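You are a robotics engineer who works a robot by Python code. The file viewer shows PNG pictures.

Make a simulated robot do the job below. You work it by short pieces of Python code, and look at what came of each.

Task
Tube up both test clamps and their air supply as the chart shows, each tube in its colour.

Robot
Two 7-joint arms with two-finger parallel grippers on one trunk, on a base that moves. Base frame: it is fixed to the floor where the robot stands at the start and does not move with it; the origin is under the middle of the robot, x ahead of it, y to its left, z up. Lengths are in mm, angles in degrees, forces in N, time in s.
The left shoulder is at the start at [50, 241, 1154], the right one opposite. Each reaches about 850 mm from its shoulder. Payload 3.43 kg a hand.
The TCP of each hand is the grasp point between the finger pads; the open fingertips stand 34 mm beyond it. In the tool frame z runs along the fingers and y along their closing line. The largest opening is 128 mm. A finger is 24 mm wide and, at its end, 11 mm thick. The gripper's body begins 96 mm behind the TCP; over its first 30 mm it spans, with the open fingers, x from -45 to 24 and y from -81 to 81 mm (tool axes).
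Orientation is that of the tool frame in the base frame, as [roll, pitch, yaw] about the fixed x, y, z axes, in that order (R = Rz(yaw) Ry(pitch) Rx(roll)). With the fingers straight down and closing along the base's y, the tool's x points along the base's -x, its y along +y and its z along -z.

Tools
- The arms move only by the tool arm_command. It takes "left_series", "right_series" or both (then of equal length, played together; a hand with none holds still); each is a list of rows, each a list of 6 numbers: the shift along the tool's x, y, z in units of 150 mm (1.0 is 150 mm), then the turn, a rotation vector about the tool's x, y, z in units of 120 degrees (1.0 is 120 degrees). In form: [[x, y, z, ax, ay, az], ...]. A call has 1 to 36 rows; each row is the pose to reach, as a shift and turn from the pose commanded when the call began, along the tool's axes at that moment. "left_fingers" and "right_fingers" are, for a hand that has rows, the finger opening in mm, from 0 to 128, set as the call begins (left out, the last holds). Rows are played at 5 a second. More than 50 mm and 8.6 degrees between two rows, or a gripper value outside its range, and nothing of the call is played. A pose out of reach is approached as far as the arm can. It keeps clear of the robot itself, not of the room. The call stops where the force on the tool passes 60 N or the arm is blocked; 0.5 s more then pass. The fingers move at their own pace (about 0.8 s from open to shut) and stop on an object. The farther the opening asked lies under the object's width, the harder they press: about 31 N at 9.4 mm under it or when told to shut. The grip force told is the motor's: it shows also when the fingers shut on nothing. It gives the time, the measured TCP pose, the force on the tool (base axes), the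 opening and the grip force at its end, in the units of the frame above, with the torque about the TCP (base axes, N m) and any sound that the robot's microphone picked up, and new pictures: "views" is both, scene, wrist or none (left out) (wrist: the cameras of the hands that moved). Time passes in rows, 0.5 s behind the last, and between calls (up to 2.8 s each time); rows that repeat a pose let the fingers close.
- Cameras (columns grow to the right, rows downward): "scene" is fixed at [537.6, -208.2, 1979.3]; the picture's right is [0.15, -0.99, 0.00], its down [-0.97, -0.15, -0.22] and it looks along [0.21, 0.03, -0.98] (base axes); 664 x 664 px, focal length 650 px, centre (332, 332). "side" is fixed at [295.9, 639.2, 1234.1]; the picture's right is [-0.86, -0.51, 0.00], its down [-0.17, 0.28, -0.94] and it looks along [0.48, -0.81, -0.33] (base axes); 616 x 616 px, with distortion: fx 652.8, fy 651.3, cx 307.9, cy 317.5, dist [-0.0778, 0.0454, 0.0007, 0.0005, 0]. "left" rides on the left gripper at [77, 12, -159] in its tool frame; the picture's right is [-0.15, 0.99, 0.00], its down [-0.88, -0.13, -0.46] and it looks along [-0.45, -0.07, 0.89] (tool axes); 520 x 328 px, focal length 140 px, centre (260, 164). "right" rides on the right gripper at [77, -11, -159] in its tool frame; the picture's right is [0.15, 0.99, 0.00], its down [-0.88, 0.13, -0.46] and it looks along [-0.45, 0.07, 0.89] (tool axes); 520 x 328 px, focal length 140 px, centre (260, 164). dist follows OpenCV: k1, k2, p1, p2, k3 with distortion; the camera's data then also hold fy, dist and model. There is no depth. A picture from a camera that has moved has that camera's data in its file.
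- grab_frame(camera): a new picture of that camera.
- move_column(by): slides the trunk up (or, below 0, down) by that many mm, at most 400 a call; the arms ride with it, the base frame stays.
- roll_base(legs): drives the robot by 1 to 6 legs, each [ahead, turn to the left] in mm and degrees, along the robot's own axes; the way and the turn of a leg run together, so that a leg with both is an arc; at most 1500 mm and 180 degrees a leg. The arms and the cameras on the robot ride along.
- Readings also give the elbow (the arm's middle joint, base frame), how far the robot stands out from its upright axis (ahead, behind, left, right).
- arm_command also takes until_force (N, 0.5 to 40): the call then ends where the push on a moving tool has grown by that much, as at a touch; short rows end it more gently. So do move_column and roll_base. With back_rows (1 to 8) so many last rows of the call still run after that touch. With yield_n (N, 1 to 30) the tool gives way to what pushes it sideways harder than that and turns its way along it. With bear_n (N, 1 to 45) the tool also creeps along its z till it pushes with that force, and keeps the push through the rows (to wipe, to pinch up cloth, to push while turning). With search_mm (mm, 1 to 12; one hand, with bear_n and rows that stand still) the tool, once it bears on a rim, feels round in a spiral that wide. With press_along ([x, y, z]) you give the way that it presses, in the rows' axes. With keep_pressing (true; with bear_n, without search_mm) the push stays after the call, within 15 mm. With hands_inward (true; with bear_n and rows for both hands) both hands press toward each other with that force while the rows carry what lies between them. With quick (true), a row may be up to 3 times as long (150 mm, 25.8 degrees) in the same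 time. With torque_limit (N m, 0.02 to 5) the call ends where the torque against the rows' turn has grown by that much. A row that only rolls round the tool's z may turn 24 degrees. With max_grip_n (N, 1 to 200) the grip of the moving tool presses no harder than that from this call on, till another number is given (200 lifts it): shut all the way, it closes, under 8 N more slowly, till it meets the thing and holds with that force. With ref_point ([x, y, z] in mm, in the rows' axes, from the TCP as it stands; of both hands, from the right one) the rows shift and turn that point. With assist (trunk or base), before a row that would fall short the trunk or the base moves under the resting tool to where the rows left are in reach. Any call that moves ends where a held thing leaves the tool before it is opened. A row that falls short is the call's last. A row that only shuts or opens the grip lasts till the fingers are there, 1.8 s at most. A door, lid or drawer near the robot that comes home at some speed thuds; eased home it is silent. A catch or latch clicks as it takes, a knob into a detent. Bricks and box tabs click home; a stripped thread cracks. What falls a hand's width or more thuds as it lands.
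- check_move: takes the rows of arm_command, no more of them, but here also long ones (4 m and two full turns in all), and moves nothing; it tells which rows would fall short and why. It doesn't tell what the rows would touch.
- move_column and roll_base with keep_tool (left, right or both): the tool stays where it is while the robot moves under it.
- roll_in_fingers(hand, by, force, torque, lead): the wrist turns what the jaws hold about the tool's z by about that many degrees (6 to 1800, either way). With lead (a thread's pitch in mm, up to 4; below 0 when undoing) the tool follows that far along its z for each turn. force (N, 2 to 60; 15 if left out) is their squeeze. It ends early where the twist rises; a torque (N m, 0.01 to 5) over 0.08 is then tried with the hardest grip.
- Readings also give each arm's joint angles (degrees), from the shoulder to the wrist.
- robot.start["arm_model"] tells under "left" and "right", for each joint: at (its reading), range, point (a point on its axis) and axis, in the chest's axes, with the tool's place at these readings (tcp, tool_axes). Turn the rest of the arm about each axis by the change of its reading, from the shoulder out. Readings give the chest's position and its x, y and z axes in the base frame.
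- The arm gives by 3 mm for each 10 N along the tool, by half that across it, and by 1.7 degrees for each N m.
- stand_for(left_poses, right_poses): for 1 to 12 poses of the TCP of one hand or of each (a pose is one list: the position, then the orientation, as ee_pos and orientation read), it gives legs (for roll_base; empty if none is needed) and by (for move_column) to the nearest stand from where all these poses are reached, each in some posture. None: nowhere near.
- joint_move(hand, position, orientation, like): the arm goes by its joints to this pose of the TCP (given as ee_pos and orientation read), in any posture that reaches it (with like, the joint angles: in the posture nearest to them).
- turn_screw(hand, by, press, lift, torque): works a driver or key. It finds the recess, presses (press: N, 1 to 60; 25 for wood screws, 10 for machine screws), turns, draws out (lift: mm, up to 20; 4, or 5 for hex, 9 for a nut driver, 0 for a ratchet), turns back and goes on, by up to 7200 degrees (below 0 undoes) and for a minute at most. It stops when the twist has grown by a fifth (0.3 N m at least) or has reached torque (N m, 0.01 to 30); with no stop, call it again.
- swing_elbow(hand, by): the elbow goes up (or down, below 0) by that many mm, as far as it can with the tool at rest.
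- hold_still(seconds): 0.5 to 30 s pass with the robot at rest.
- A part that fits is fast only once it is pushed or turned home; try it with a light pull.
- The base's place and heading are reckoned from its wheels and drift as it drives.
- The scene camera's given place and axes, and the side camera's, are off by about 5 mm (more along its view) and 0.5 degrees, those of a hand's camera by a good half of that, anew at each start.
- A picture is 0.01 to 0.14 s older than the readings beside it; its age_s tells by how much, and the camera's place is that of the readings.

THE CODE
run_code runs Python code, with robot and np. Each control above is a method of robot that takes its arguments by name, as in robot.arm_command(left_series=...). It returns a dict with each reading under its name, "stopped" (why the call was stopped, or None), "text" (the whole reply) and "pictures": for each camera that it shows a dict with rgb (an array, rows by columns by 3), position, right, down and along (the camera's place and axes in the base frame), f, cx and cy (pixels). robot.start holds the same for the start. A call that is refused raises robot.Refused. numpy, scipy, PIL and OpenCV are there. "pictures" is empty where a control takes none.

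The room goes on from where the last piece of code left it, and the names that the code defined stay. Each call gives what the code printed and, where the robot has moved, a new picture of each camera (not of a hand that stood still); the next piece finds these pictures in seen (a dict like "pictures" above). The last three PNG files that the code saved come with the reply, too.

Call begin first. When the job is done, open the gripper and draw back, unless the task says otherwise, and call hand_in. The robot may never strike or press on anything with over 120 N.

Request:
begin()

```text
The code runs in /workdir/runs/start0.
time: 0.0
left_ee_pos: [354.7, 114.8, 1147.6]
left_orientation: [179.9, -0.1, -180.0]
left_ft_force: [0.0, 0.9, -0.5]
left_torque: [0.01, -0.03, -0.02]
left_gripper_width: 128.0
left_grasp_force: 0.1
left_joint angles: [121.8, 33.1, -83.8, 105.5, 123.0, -104.3, 78.1]
left_elbow: [279.6, 392.7, 1300.6]
right_ee_pos: [318.3, -194.6, 1144.0]
right_orientation: [179.9, 0.0, 180.0]
right_ft_force: [-0.7, 0.8, 0.4]
right_torque: [0.02, -0.02, 0.02]
right_gripper_width: 127.8
right_grasp_force: 0.0
right_joint angles: [111.2, 47.1, -67.4, 117.0, -57.0, 115.2, -99.5]
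right_elbow: [254.2, -455.3, 1239.7]
trunk travel left (down, up): [-325.0, 76.0]
robot x, y, heading: [-0.5, -2.5, 0.1]
stands out: [399.0, 280.0, 453.0, 523.0]
chest position: [-0.1, 0.7, 1154.1]
chest axes: [[1.0, 0.0, 0.0], [0.0, 1.0, 0.0], [0.0, 0.0, 1.0]]
at 0 s; pictures: scene, right, left, side
```

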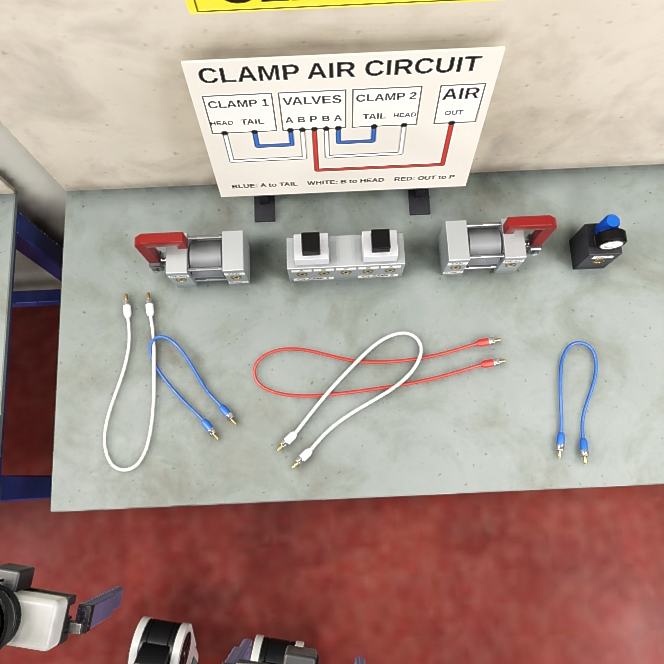

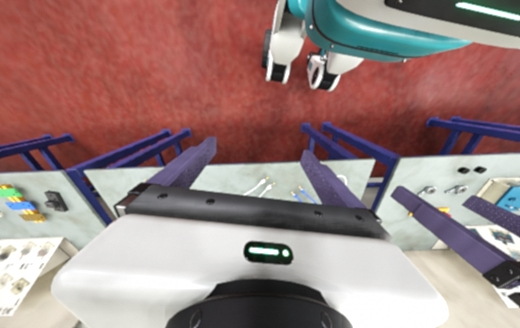

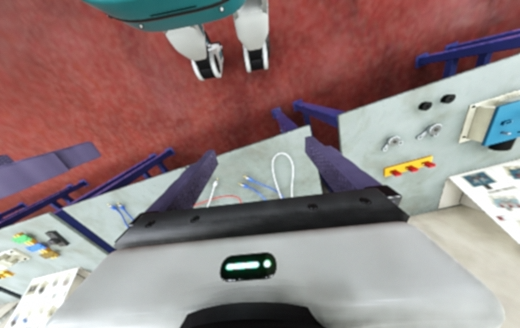

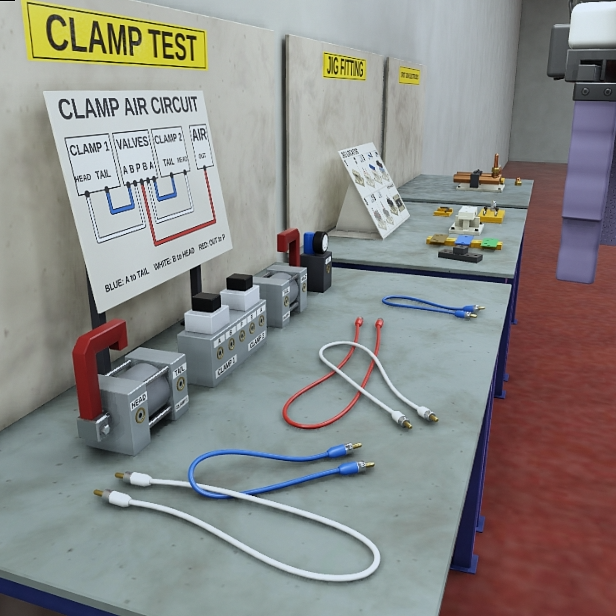

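```python
import numpy as np, cv2, json, os
from PIL import Image
print(robot.start.keys())
print(robot.start['arm_model'])
P=robot.start['pictures']
for k,v in P.items():
    print(k,{a:(b if a!='rgb' else b.shape) for a,b in v.items()})
def crop(pic,x0,y0,x1,y1,s,name):
    im=pic['rgb'] if isinstance(pic,dict) else pic
    c=cv2.resize(im[y0:y1,x0:x1],None,fx=s,fy=s,interpolation=cv2.INTER_CUBIC)
    Image.fromarray(c).save(name)
crop(P['scene'],170,40,520,220,4,'a.png')
crop(P['scene'],120,200,420,300,5,'b.png')
crop(P['side'],60,220,350,470,4,'c.png')
print(os.getcwd(), os.listdir('.'))
```

```text
dict_keys(['stopped', 'text', 'time', 'left_ee_pos', 'left_orientation', 'left_ft_force', 'left_torque', 'left_gripper_width', 'left_grasp_force', 'left_joint angles', 'left_elbow', 'right_ee_pos', 'right_orientation', 'right_ft_force', 'right_torque', 'right_gripper_width', 'right_grasp_force', 'right_joint angles', 'right_elbow', 'trunk travel left (down, up)', 'robot x, y, heading', 'stands out', 'chest position', 'chest axes', 'pictures', 'arm_model'])
{'left': {'at': [121.78, 33.09, -83.75, 105.5, 122.96, -104.27, 78.14], 'range': [[-66.0, 170.0], [-23.0, 147.0], [-147.0, 147.0], [2.0, 144.0], [-164.0, 164.0], [-115.0, 115.0], [-172.0, 172.0]], 'point': [[50.0, 176.8, 0.0], [50.0, 241.2, 0.0], [116.2, 291.9, 41.0], [278.9, 393.7, 144.4], [313.9, 308.7, 178.6], [354.4, 115.3, 228.9], [354.4, 115.2, 173.9]], 'axis': [[0.0, -1.0, 0.0], [-0.5267, 0.0, 0.85], [-0.7122, -0.5459, -0.4413], [0.5741, -0.0912, -0.8137], [-0.199, 0.9484, -0.2467], [-0.9787, -0.2051, 0.001], [0.0009, 0.0004, 1.0]], 'slides': [False, False, False, False, False, False, False], 'tcp': [354.2, 115.2, -7.1], 'tool_axes': [[-1.0, 0.0004, 0.0009], [0.0004, 1.0, -0.0004], [-0.0009, -0.0004, -1.0]]}, 'right':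 {'at': [111.16, 47.09, -67.41, 117.0, -57.03, 115.16, -99.55], 'range': [[-66.0, 170.0], [-23.0, 147.0], [-147.0, 147.0], [2.0, 144.0], [-164.0, 164.0], [-115.0, 115.0], [-172.0, 172.0]], 'point': [[50.0, -176.7, 0.0], [50.0, -241.1, 0.0], [109.0, -309.3, 22.9], [256.7, -455.6, 88.2], [286.8, -377.3, 138.9], [317.5, -195.2, 225.7], [317.5, -195.2, 170.7]], 'axis': [[0.0, -1.0, 0.0], [0.361, 0.0, -0.9326], [0.6349, -0.7325, 0.2458], [-0.5958, -0.2616, 0.7594], [0.1501, 0.8925, 0.4252], [-0.9861, 0.1659, 0.0], [0.0, 0.0001, -1.0]], 'slides': [False, False, False, False, False, False, False], 'tcp': [317.5, -195.2, -10.3], 'tool_axes': [[-1.0, 0.0, 0.0], [0.0, 1.0, 0.0001], [0.0, 0.0001, -1.0]]}}
scene {'position': array([ 537.6, -208.2, 1979.3]), 'right': array([ 0.15  , -0.9887,  0.    ]), 'down': array([-0.9651, -0.1465, -0.217 ]), 'along': array([ 0.2146,  0.0326, -0.9762]), 'f': 650.5, 'cx': 332.0, 'cy': 332.0, 'age_s': 0.093, 'rgb': (664, 664, 3)}
right {'position': array([ 239.9, -206.1, 1303. ]), 'right': array([-1.465e-01,  9.892e-01,  6.000e-04]), 'down': array([0.881 , 0.1302, 0.4547]), 'along': array([ 0.4497,  0.0671, -0.8906]), 'f': 139.6, 'cx': 260.0, 'cy': 164.0, 'age_s': 0.113, 'rgb': (328, 520, 3)}
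left {'position': array([ 277.8,  126.9, 1305.7]), 'right': array([ 0.1472,  0.9891, -0.0013]), 'down': array([ 0.8808, -0.1305,  0.4552]), 'along': array([ 0.45  , -0.0681, -0.8904]), 'f': 139.6, 'cx': 260.0, 'cy': 164.0, 'age_s': 0.1, 'rgb': (328, 520, 3)}
side {'position': array([ 295.9,  639.2, 1234.1]), 'right': array([-0.8613, -0.5081,  0.    ]), 'down': array([-0.1667,  0.2826, -0.9446]), 'along': array([ 0.48  , -0.8136, -0.3281]), 'f': 652.8, 'cx': 307.9, 'cy': 317.5, 'fy': 651.3, 'dist': array([-0.0778,  0.0454,  0.0007,  0.0005,  0.    ]), 'model': 'radial', 'age_s': 0.119, 'rgb': (616, 616, 3)}
/workdir/runs/start0 ['now.json', '.link', '.new', 'a.png', '.mark', 'c.png', '.shown', 'printed.txt', 'pics', 'b.png']
at 0 s; pictures: a.png, b.png, c.png
```

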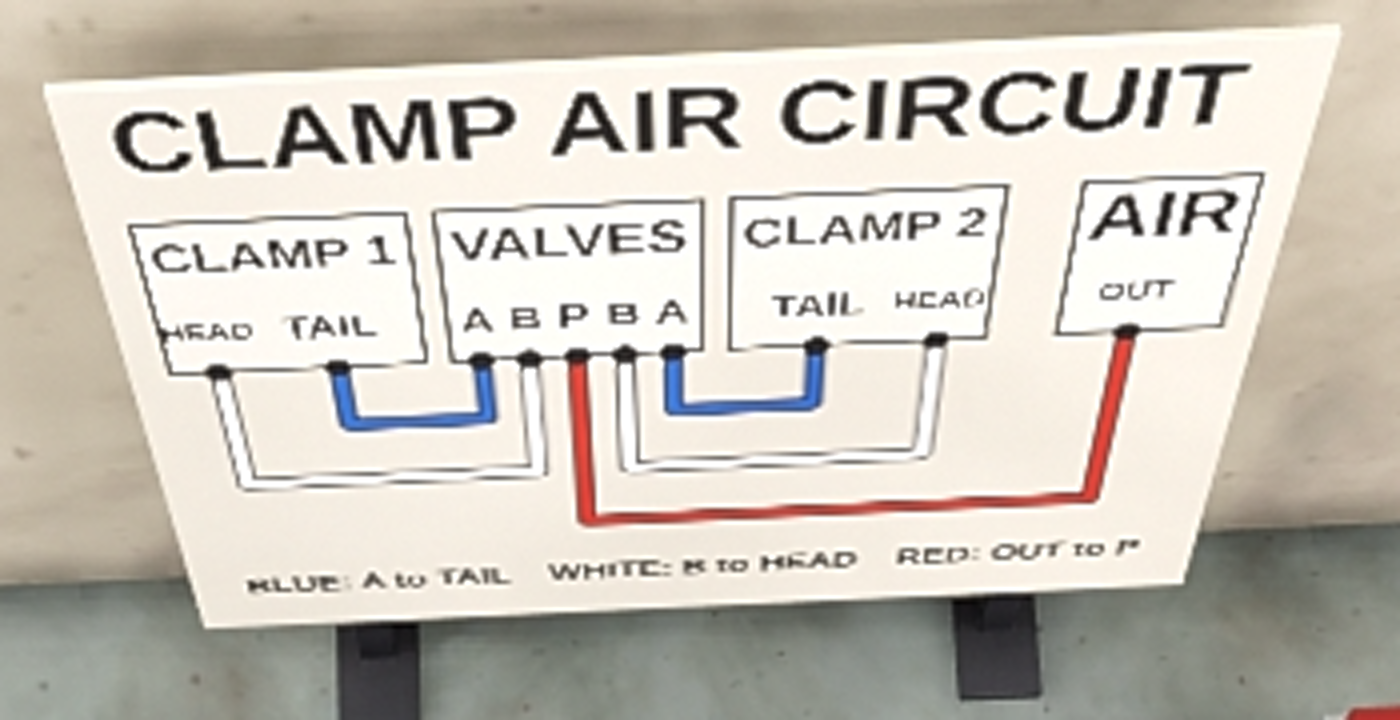

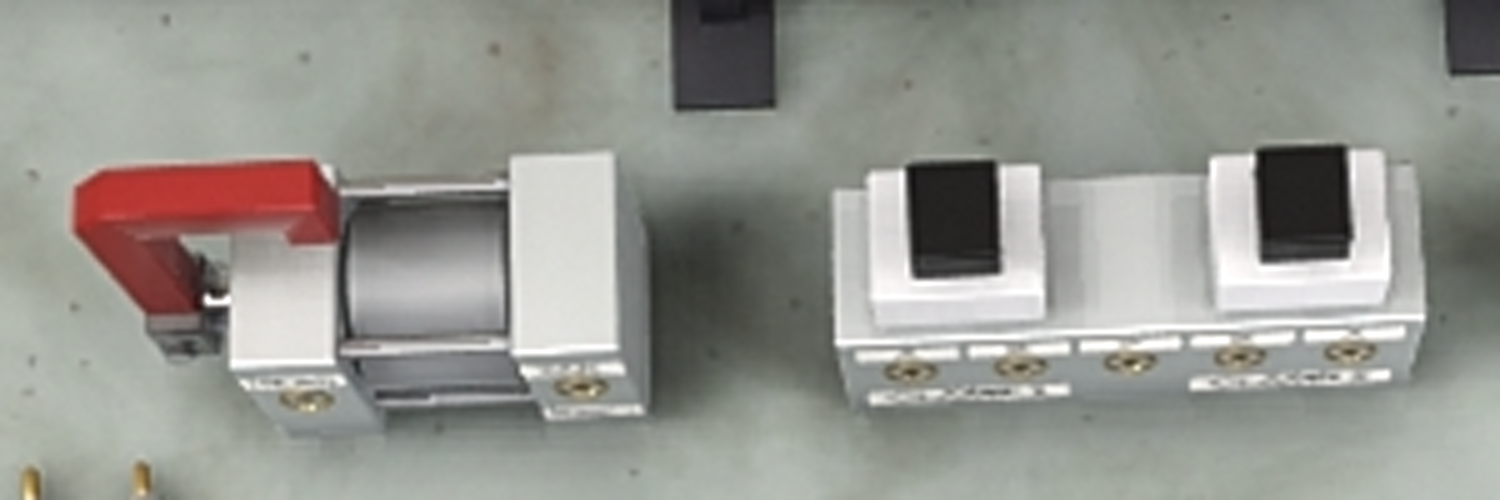

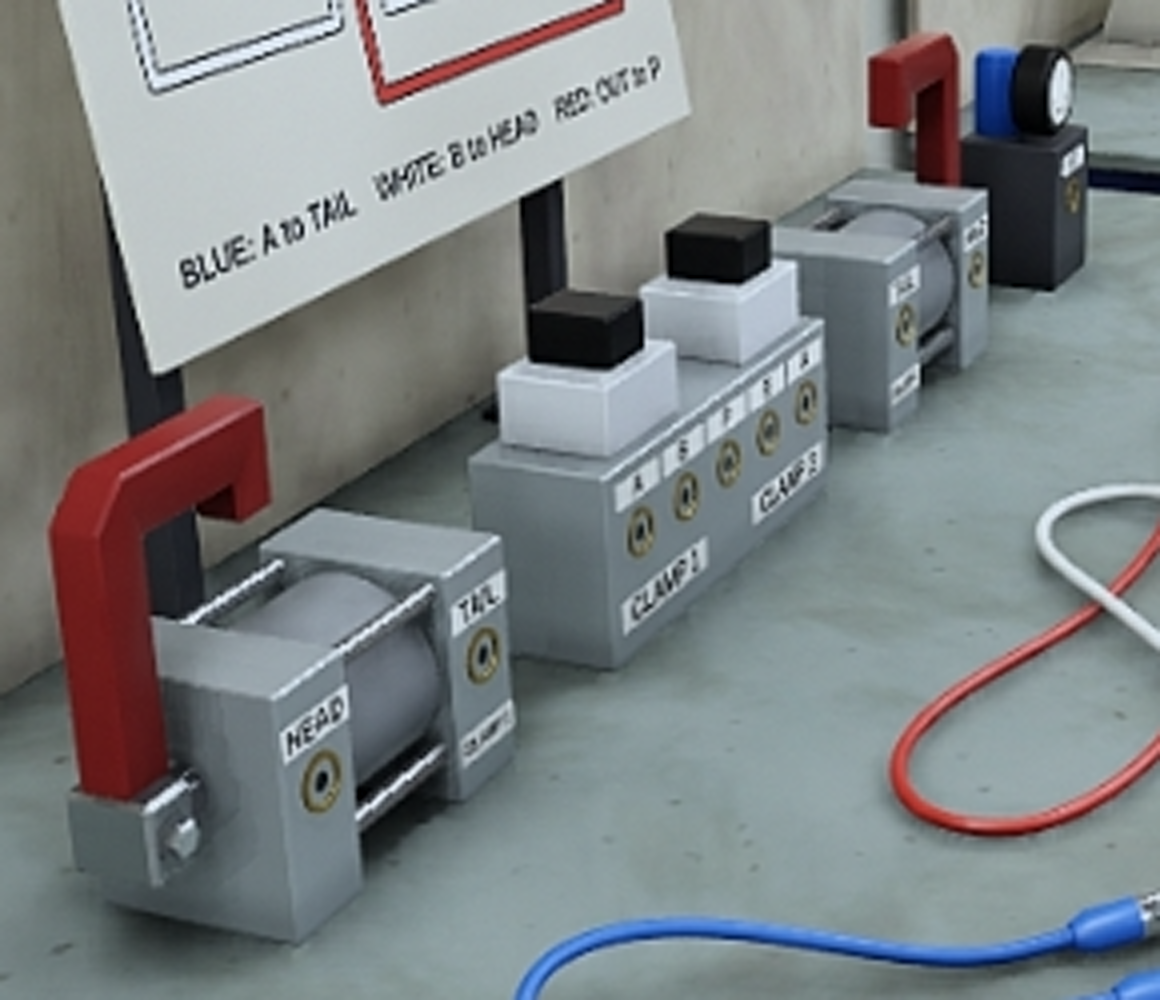

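```python
from scipy.spatial.transform import Rotation as Rot
from PIL import ImageDraw
def camK(c):
    return np.array([[c['f'],0,c['cx']],[0,c.get('fy',c['f']),c['cy']],[0,0,1.]])
def camR(c):
    M=np.array([c['right'],c['down'],c['along']],float)
    U,_,Vt=np.linalg.svd(M); return U@Vt
def ray(c,uv):
    p=cv2.undistortPoints(np.array([[uv]],float),camK(c),np.array(c.get('dist',np.zeros(5)),float))[0,0]
    d=camR(c).T@np.array([p[0],p[1],1.]); return np.array(c['position'],float),d/np.linalg.norm(d)
def proj(c,X):
    X=np.atleast_2d(np.array(X,float))
    Xc=(X-c['position'])@camR(c).T
    uv,_=cv2.projectPoints(Xc,np.zeros(3),np.zeros(3),camK(c),np.array(c.get('dist',np.zeros(5)),float))
    return uv[:,0] if len(X)>1 else uv[0,0]
def tri(*obs):
    A=np.zeros((3,3));b=np.zeros(3)
    for c,uv in obs:
        o,d=ray(c,uv);M=np.eye(3)-np.outer(d,d);A+=M;b+=M@o
    X=np.linalg.solve(A,b)
    return X,[np.round(proj(c,X)-uv,1) for c,uv in obs]
def onz(c,uv,z):
    o,d=ray(c,uv);return o+d*(z-o[2])/d[2]
def zoom(pic,x0,y0,x1,y1,s,name=None,step=10,marks=None):
    im=pic['rgb'] if isinstance(pic,dict) else pic
    x0,y0,x1,y1=[int(round(v)) for v in (x0,y0,x1,y1)]
    M=np.array([[s,0,-x0*s],[0,s,-y0*s]],float)
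    c=cv2.warpAffine(im.astype(np.uint8),M,((x1-x0)*s,(y1-y0)*s),flags=cv2.INTER_CUBIC)
    I=Image.fromarray(c);d=ImageDraw.Draw(I)
    if step:
        for x in range(-(-x0//step)*step,x1,step):
            d.line([((x-x0)*s,0),((x-x0)*s,8)],fill=(255,255,0));d.text(((x-x0)*s+2,8),str(x),fill=(255,0,255))
        for y in range(-(-y0//step)*step,y1,step):
            d.line([(0,(y-y0)*s),(8,(y-y0)*s)],fill=(255,255,0));d.text((10,(y-y0)*s-4),str(y),fill=(255,0,255))
    if marks is not None:
        for m in marks:
            u,v=(m[0]-x0)*s,(m[1]-y0)*s
            d.line([(u-5,v),(u+5,v)],fill=(0,255,0));d.line([(u,v-5),(u,v+5)],fill=(0,255,0))
    if name: I.save(name)
    return I
def avg(cam,n=4):
    ps=[robot.grab_frame(camera=cam)['pictures'][cam] for i in range(n)]
    p=dict(ps[-1]);p['rgb']=np.mean([q['rgb'] for q in ps],0).round().astype(np.uint8);return p
S0=avg('scene');D0=avg('side')
zoom(S0,430,200,640,290,7,'a.png')
zoom(S0,100,280,320,480,6,'b.png')
zoom(D0,80,420,400,530,5,'c.png')
```

```text
at 0 s; pictures: a.png, b.png, c.png
```

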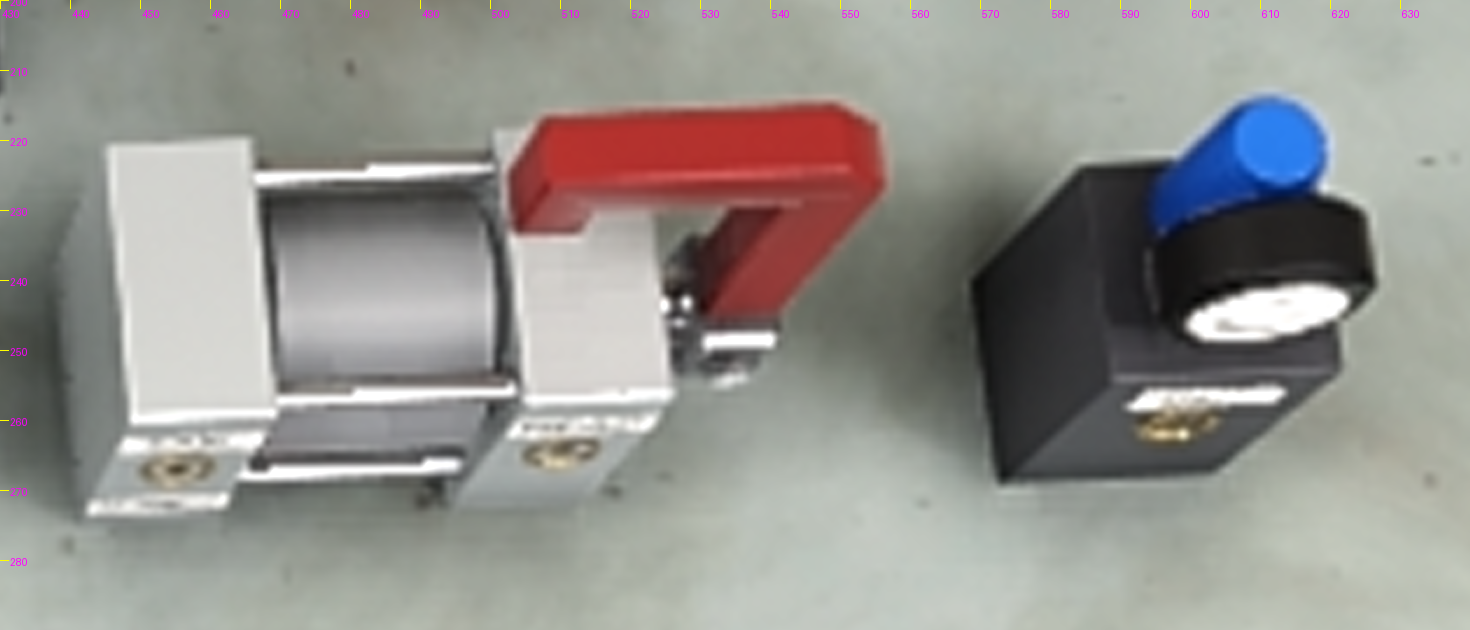

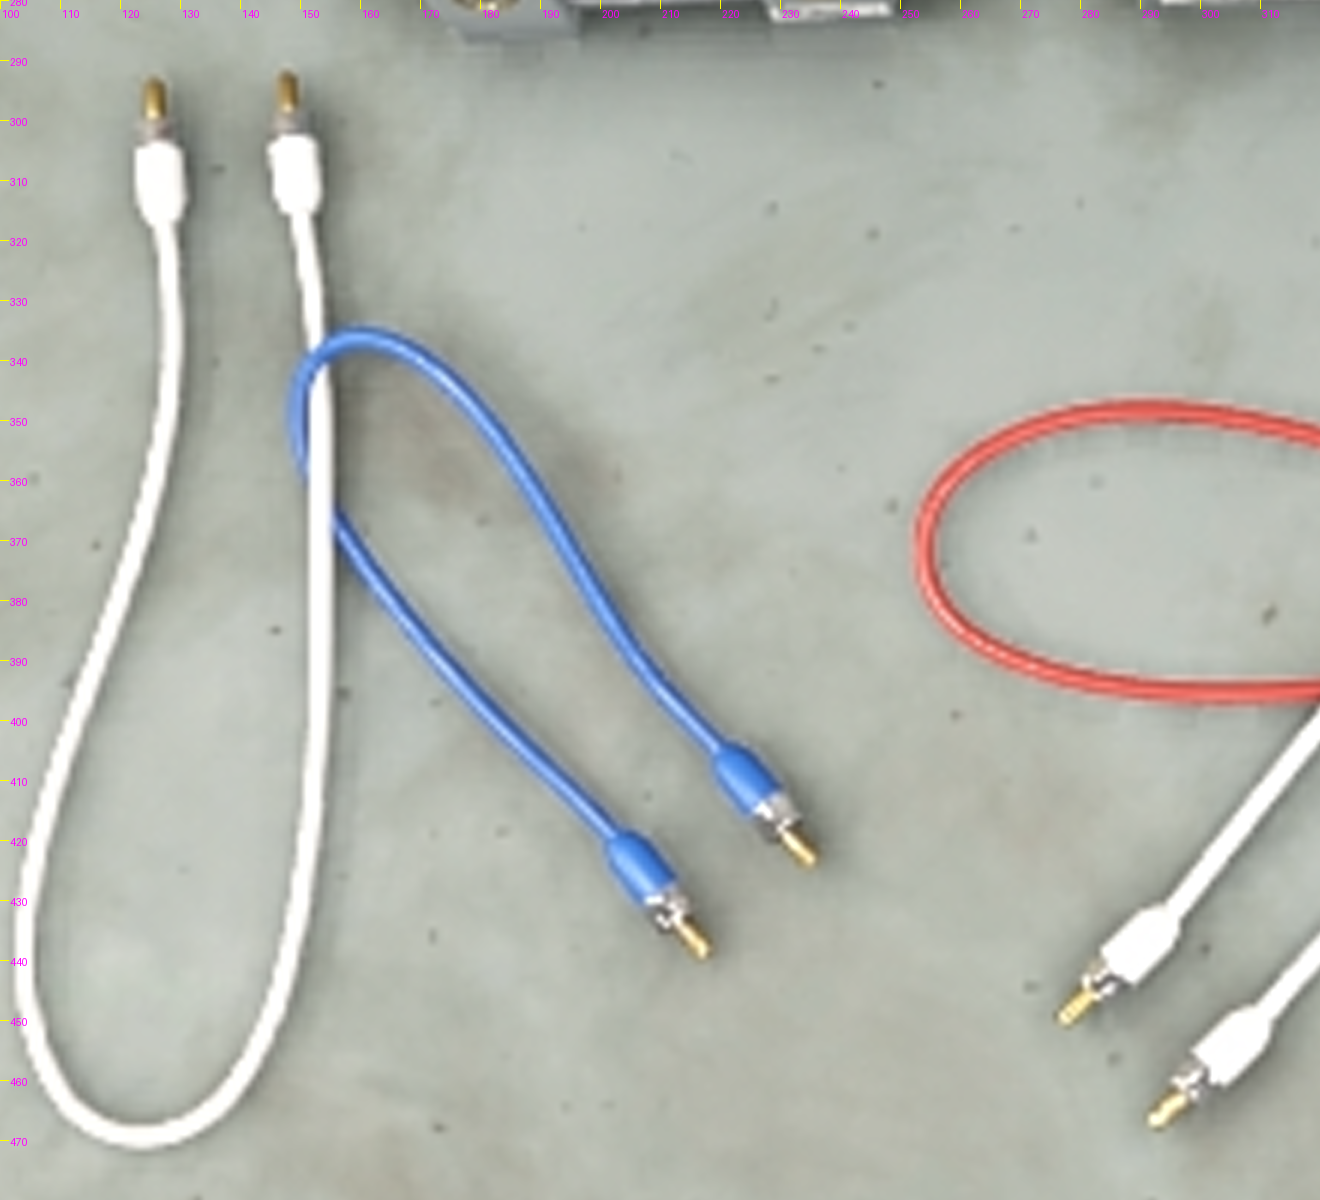

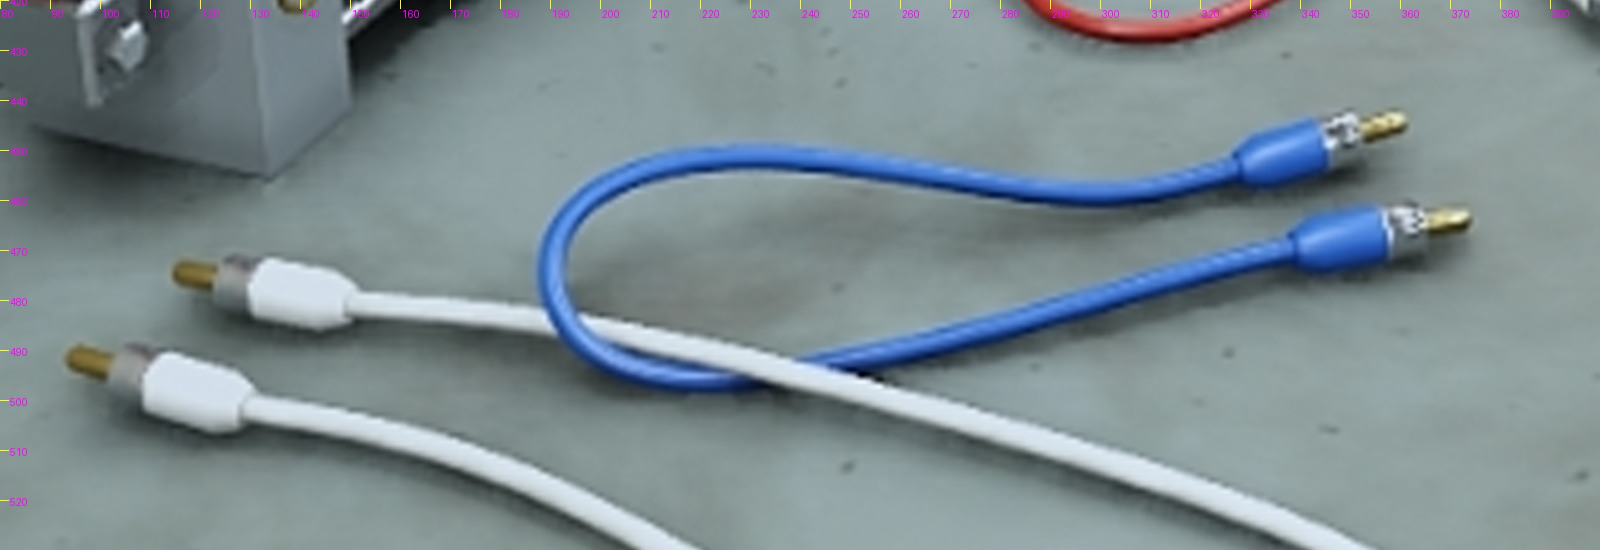

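```python
zoom(S0,250,320,520,480,5,'a.png')
zoom(D0,270,280,500,440,6,'b.png')
zoom(D0,120,240,340,440,6,'c.png')
```

```text
at 0 s; pictures: a.png, b.png, c.png
```

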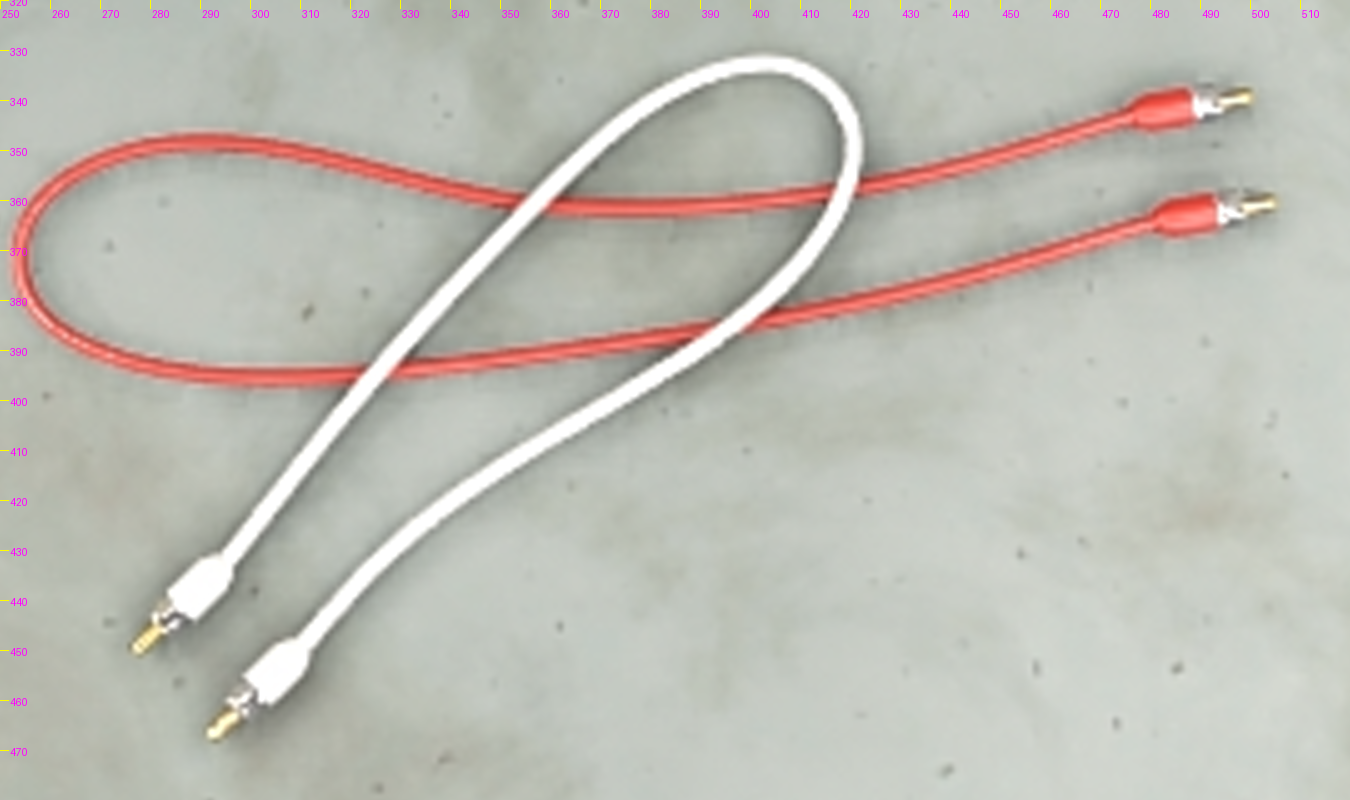

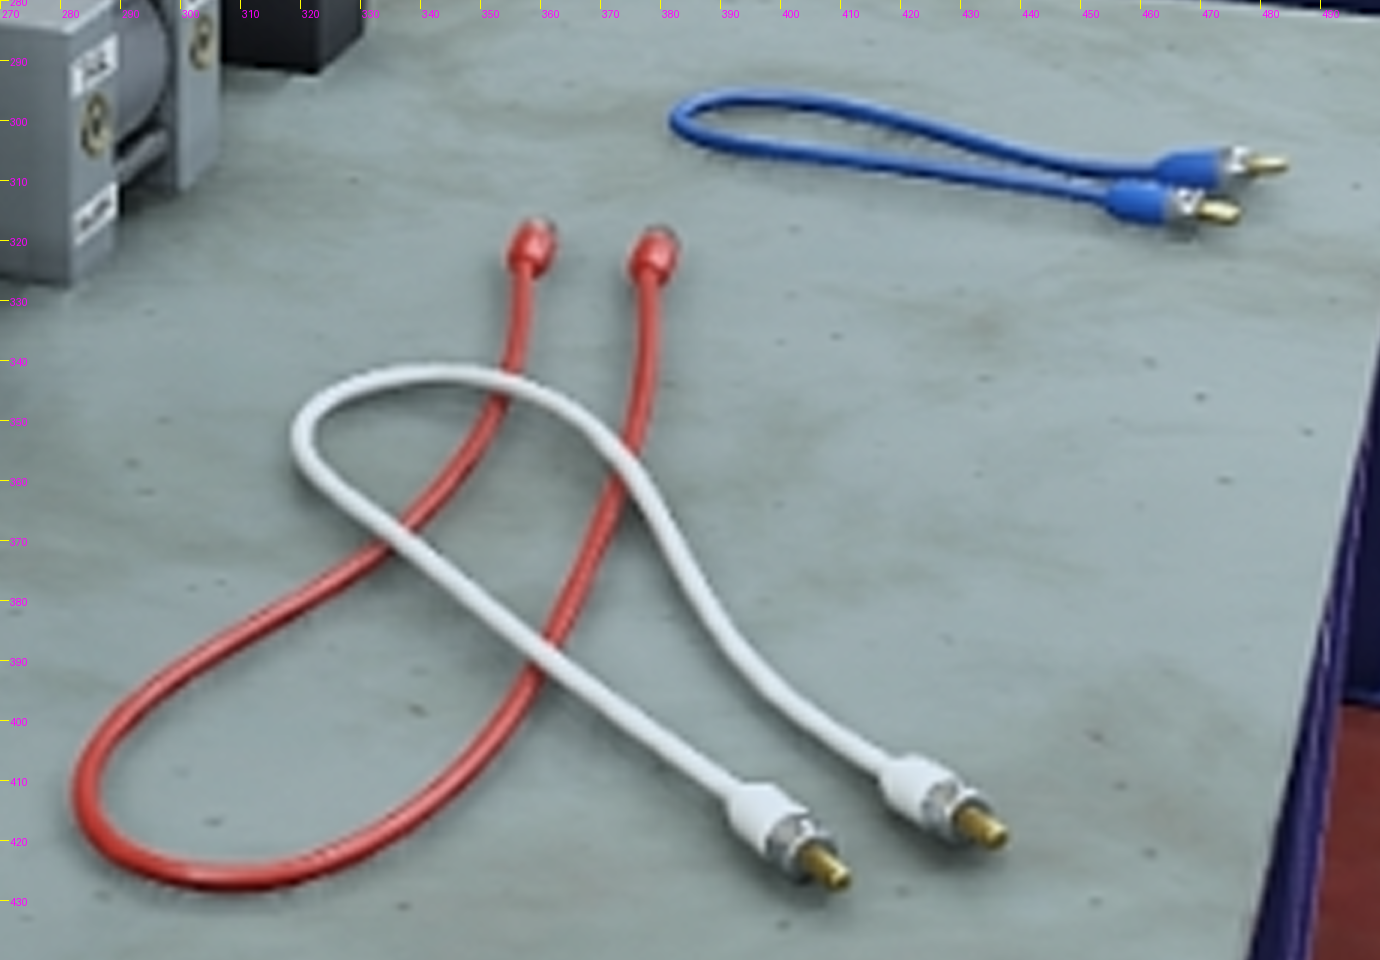

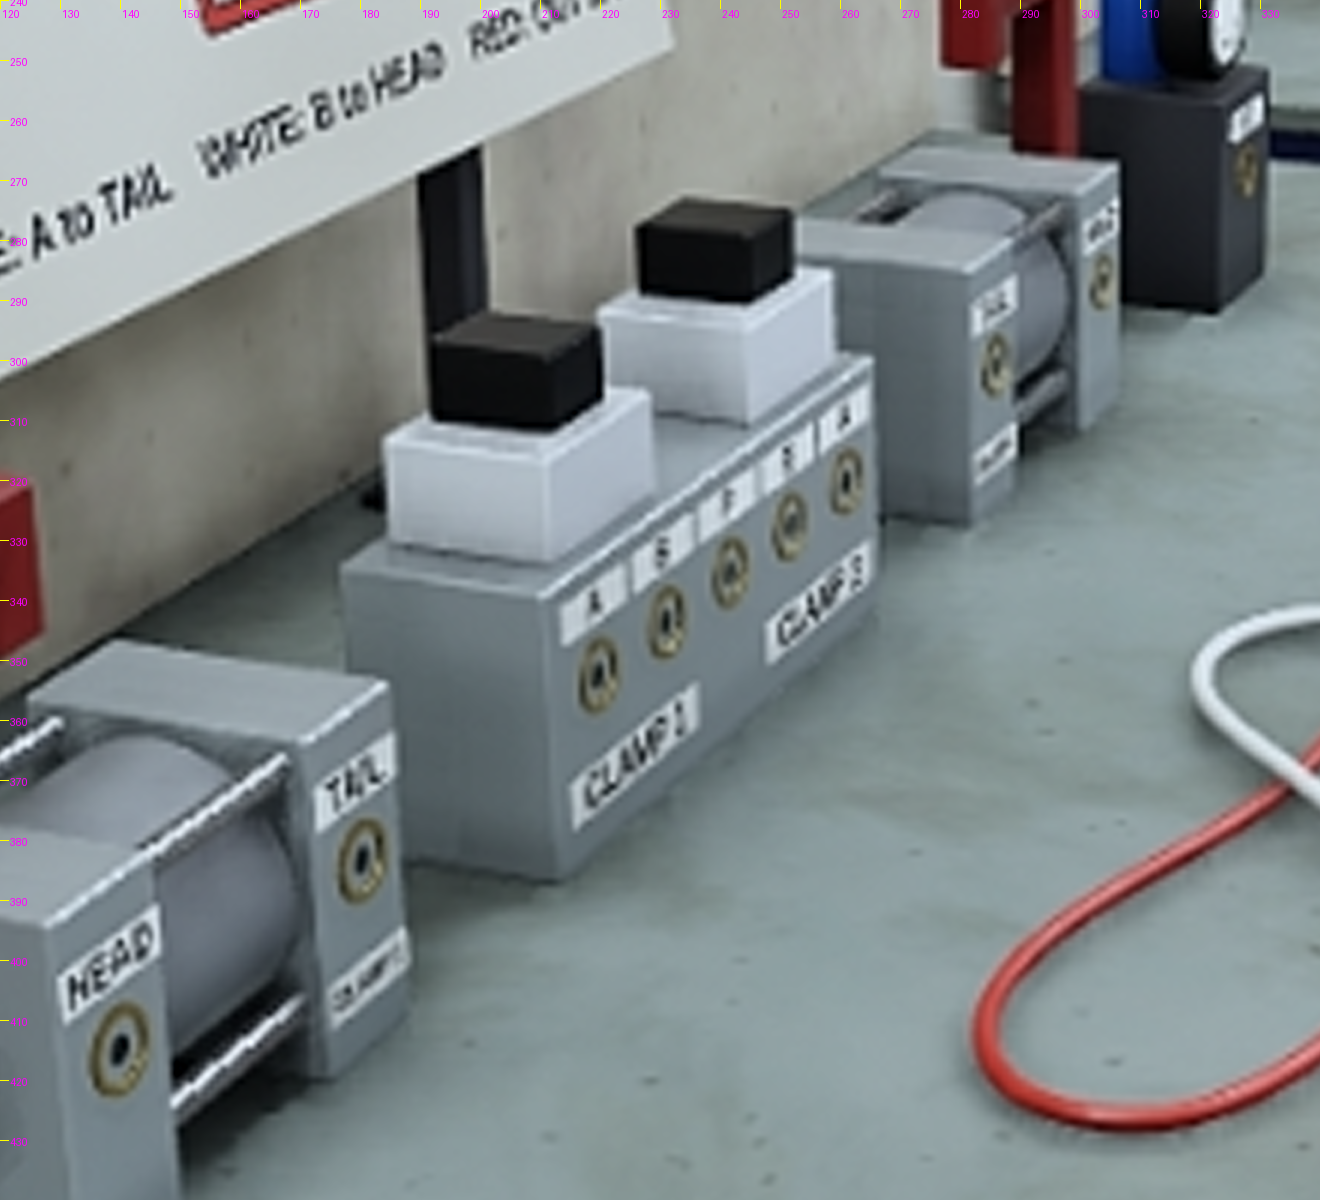

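```python
zoom(S0,160,255,410,295,7,'a.png')
zoom(S0,540,330,620,480,7,'b.png')
portD={'H1':(120+119/6,240+1049/6),'T1':(120+362/6,240+861/6),'A1':(120+598/6,240+675/6),'B1':(120+667/6,240+622/6),'P':(120+731/6,240+572/6),'B2':(120+790/6,240+526/6),'A2':(120+846/6,240+482/6),'T2':(120+996/6,240+365/6),'H2':(120+1102/6,240+281/6),'OUT':(120+1246/6,240+171/6)}
portS={'H1':(120+307/5-.4,200+399/5-.4),'T1':(120+580/5-.4,200+387/5-.4),'A1':(120+910/5-.4,200+372/5-.4),'B1':(120+1020/5-.4,200+367/5-.4),'P':(120+1130/5-.4,200+362/5-.4),'B2':(120+1240/5-.4,200+357/5-.4),'A2':(120+1350/5-.4,200+352/5-.4),'T2':(430+177/7,200+468/7),'H2':(430+561/7,200+452/7),'OUT':(430+1175/7,200+425/7)}
for k in portD:
    X,r=tri((S0,portS[k]),(D0,portD[k]));print(k,X.round(1),r)
tips={'w1a':((100+154/6,280+77/6),(80+66/5,420+357/5)),'w1b':((100+287/6,280+70/6),(80+173/5,420+271/5)),
'b1a':((100+707/6,280+957/6),(80+1473/5,420+219/5)),'b1b':((100+813/6,280+864/6),(80+1408/5,420+121/5)),
'w2a':((250+135/5,320+652/5),(270+843/6,280+879/6)),'w2b':((250+210/5,320+738/5),(270+1000/6,280+837/6)),
'w1a_back':((100+164/6,280+224/6),(80+250/5,420+406/5)),'b1a_back':((100+617/6,280+836/6),(80+1291/5,420+248/5))}
for k,(a,b) in tips.items():
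    X,r=tri((S0,a),(D0,b));print(k,X.round(1),r)
```

```text
H1 [844.6 117.  850.2] [array([-1., -2.]), array([3. , 0.9])]
T1 [863.4  19.4 850.4] [array([-0.8, -1.7]), array([2.3, 0.7])]
A1 [886.5 -98.4 850.9] [array([-0.6, -1.5]), array([1.8, 0.5])]
B1 [ 894.1 -137.7  850.9] [array([-0.5, -1.3]), array([1.6, 0.4])]
P [ 901.8 -177.   851. ] [array([-0.5, -1.3]), array([1.4, 0.4])]
B2 [ 909.7 -216.3  850.8] [array([-0.4, -1.2]), array([1.3, 0.4])]
A2 [ 917.4 -255.6  850.8] [array([-0.4, -1.2]), array([1.2, 0.3])]
T2 [ 940.5 -373.2  851.2] [array([-0.3, -0.8]), array([0.8, 0.2])]
H2 [ 959.6 -471.3  851.6] [array([-0.2, -0.8]), array([0.7, 0.2])]
OUT [ 990.7 -629.1  850.7] [array([-0.1, -0.5]), array([0.4, 0.1])]
w1a [814.6 225.9 810.3] [array([-1.2, -2.2]), array([4. , 1.1])]
w1b [823.3 185.8 808.2] [array([-1.1, -2. ]), array([3.5, 1. ])]
b1a [573.5   3.7 805.7] [array([-0.3, -1.5]), array([2.2, 0.4])]
b1b [604.7 -23.2 810.3] [array([-0.3, -1.4]), array([1.9, 0.3])]
w2a [ 570.5 -104.   807. ] [array([-0.3, -1.6]), array([2.1, 0.3])]
w2b [ 545.1 -135.4  810. ] [array([-0.2, -1.6]), array([2.1, 0.3])]
w1a_back [769.9 213.8 806.5] [array([-1.2, -2.3]), array([4.2, 1.1])]
b1a_back [605.1  37.4 805.6] [array([-0.4, -1.8]), array([2.7, 0.5])]
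at 0 s; pictures: a.png, b.png
```

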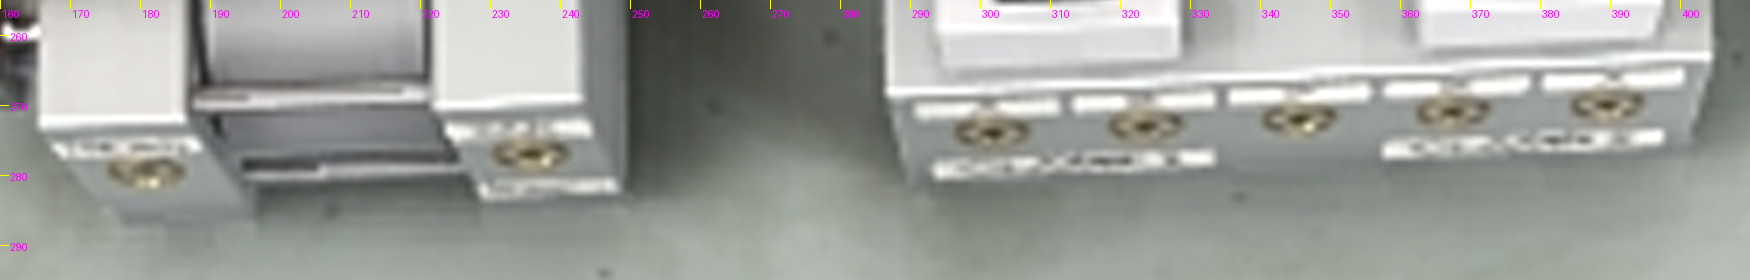

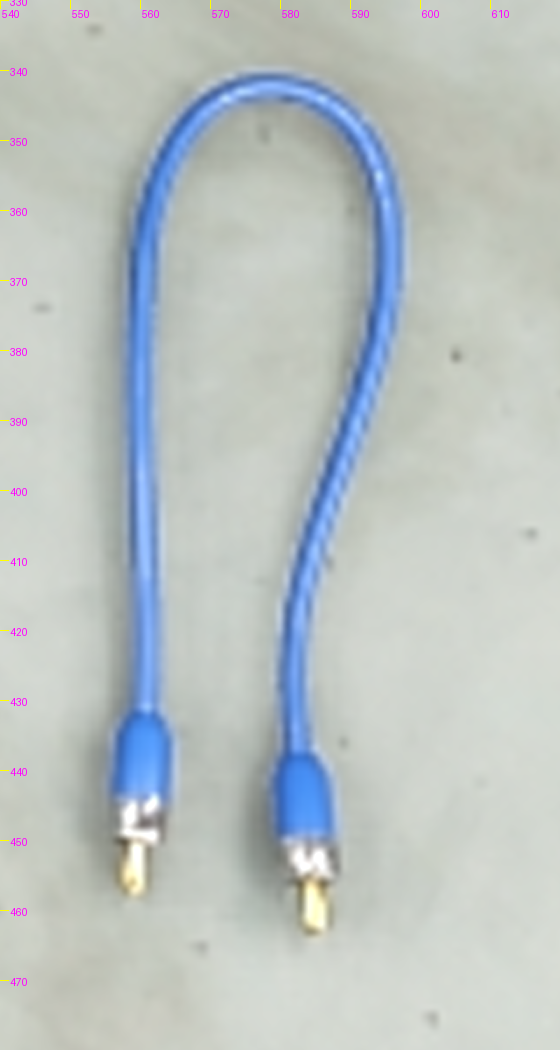

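```python
PW={k:tri((S0,portS[k]),(D0,portD[k]))[0] for k in portD}
A=np.array(list(PW.values()));c=A.mean(0);_,_,Vt=np.linalg.svd(A-c);d=Vt[0]*np.sign(Vt[0][1])
TH=np.degrees(np.arctan2(-d[0],d[1]));print('theta',TH)
RB=Rot.from_euler('z',TH,degrees=True).as_matrix()
toB=lambda X:np.array(X)@RB
toW=lambda X:np.array(X,float)@RB.T
for k in PW:print(k,toB(PW[k]).round(1))
for uv in [(50,512),(660,483),(67,191),(660,165)]:print('edge',toB(onz(S0,uv,800)).round())
for n,a,b in [('handle1',(120+318/5,200+165/5),(60+228/4,220+398/4)),('chartBL',(221,197),(99,313)),('chartBR',(466,186),(232,249)),('chartTL',(181,61),(43,91)),('chartTR',(505,47),(203,91)),('gauge',(611,243),(324,243)),('corner valve',(286.7,268.2),(210,339))]:
    X,r=tri((S0,a),(D0,b));print(n,toB(X).round(),r)
plugS={'w1a':((125.7,292.8),(127.3,317.3)),'w1b':((147.8,291.7),(149.8,315.5)),'b1a':((217.8,439.5),(202.8,419.3)),'b1b':((235.5,424),(220,404.5)),
'w2a':((277,450.4),(295,432.5)),'w2b':((292,467.6),(311,449)),'ra':((500.5,339),(476,342.7)),'rb':((505.3,360.3),(480.5,363.7)),'b2a':((558.7,457.7),(560.7,431.5)),'b2b':((585,463.3),(582.5,437.5))}
for k,(a,b) in plugS.items():
    t=toB(onz(S0,a,808));bk=toB(onz(S0,b,808));dd=t-bk
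    print(k,t.round(),bk.round(),np.linalg.norm(dd).round(1),np.degrees(np.arctan2(dd[1],dd[0])).round())
R0=P['right'];L0=P['left']
zoom(R0,200,0,520,240,4,'a.png',step=20);zoom(L0,60,0,380,240,4,'b.png',step=20);zoom(D0,500,0,616,300,3,'c.png',step=20)
```

```text
theta 11.091832398424843
H1 [851.3 -47.7 850.2]
T1 [ 851.  -147.   850.4]
A1 [ 851.  -267.1  850.9]
B1 [ 850.9 -307.1  850.9]
P [ 850.9 -347.2  851. ]
B2 [ 851.1 -387.2  850.8]
A2 [ 851.1 -427.3  850.8]
T2 [ 851.1 -547.2  851.2]
H2 [ 851.  -647.1  851.6]
OUT [ 851.2 -807.9  850.7]
edge [448. 188. 800.]
edge [ 452. -886.  800.]
edge [1053.  185.  800.]
edge [1058. -979.  800.]
handle1 [894. -78. 963.] [array([-0.9, -1.5]), array([2.1, 0.8])]
chartBL [ 966. -136.  944.] [array([-1.2, -2.1]), array([2.9, 1.1])]
chartBR [ 967. -558.  942.] [array([-0.5, -1.2]), array([1.1, 0.3])]
chartTL [1019. -135. 1239.] [array([-1.1, -1.5]), array([1.6, 1. ])]
chartTR [1017. -554. 1240.] [array([0.4, 1. ]), array([-0.7, -0.3])]
gauge [ 862. -809.  909.] [array([0.1, 0.2]), array([-0.2, -0. ])]
corner valve [ 853. -242.  882.] [array([-0.7, -1.6]), array([1.9, 0.6])]
w1a [839.  63. 808.] [792.  59. 808.] 47.6 5.0
w1b [840.  22. 808.] [794.  17. 808.] 46.3 6.0
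b1a [ 561. -107.  808.] [598. -81. 808.] 45.6 -144.0
b1b [ 587. -139.  808.] [ 623. -112.  808.] 45.4 -143.0
w2a [ 537. -212.  808.] [ 567. -245.  808.] 44.5 132.0
w2b [ 506. -238.  808.] [ 537. -273.  808.] 46.4 132.0
ra [ 721. -628.  808.] [ 716. -582.  808.] 45.9 -84.0
rb [ 681. -633.  808.] [ 677. -587.  808.] 46.1 -85.0
b2a [ 503. -710.  808.] [ 548. -719.  808.] 46.4 169.0
b2b [ 491. -755.  808.] [ 536. -756.  808.] 45.0 178.0
at 0 s; pictures: a.png, b.png, c.png
```

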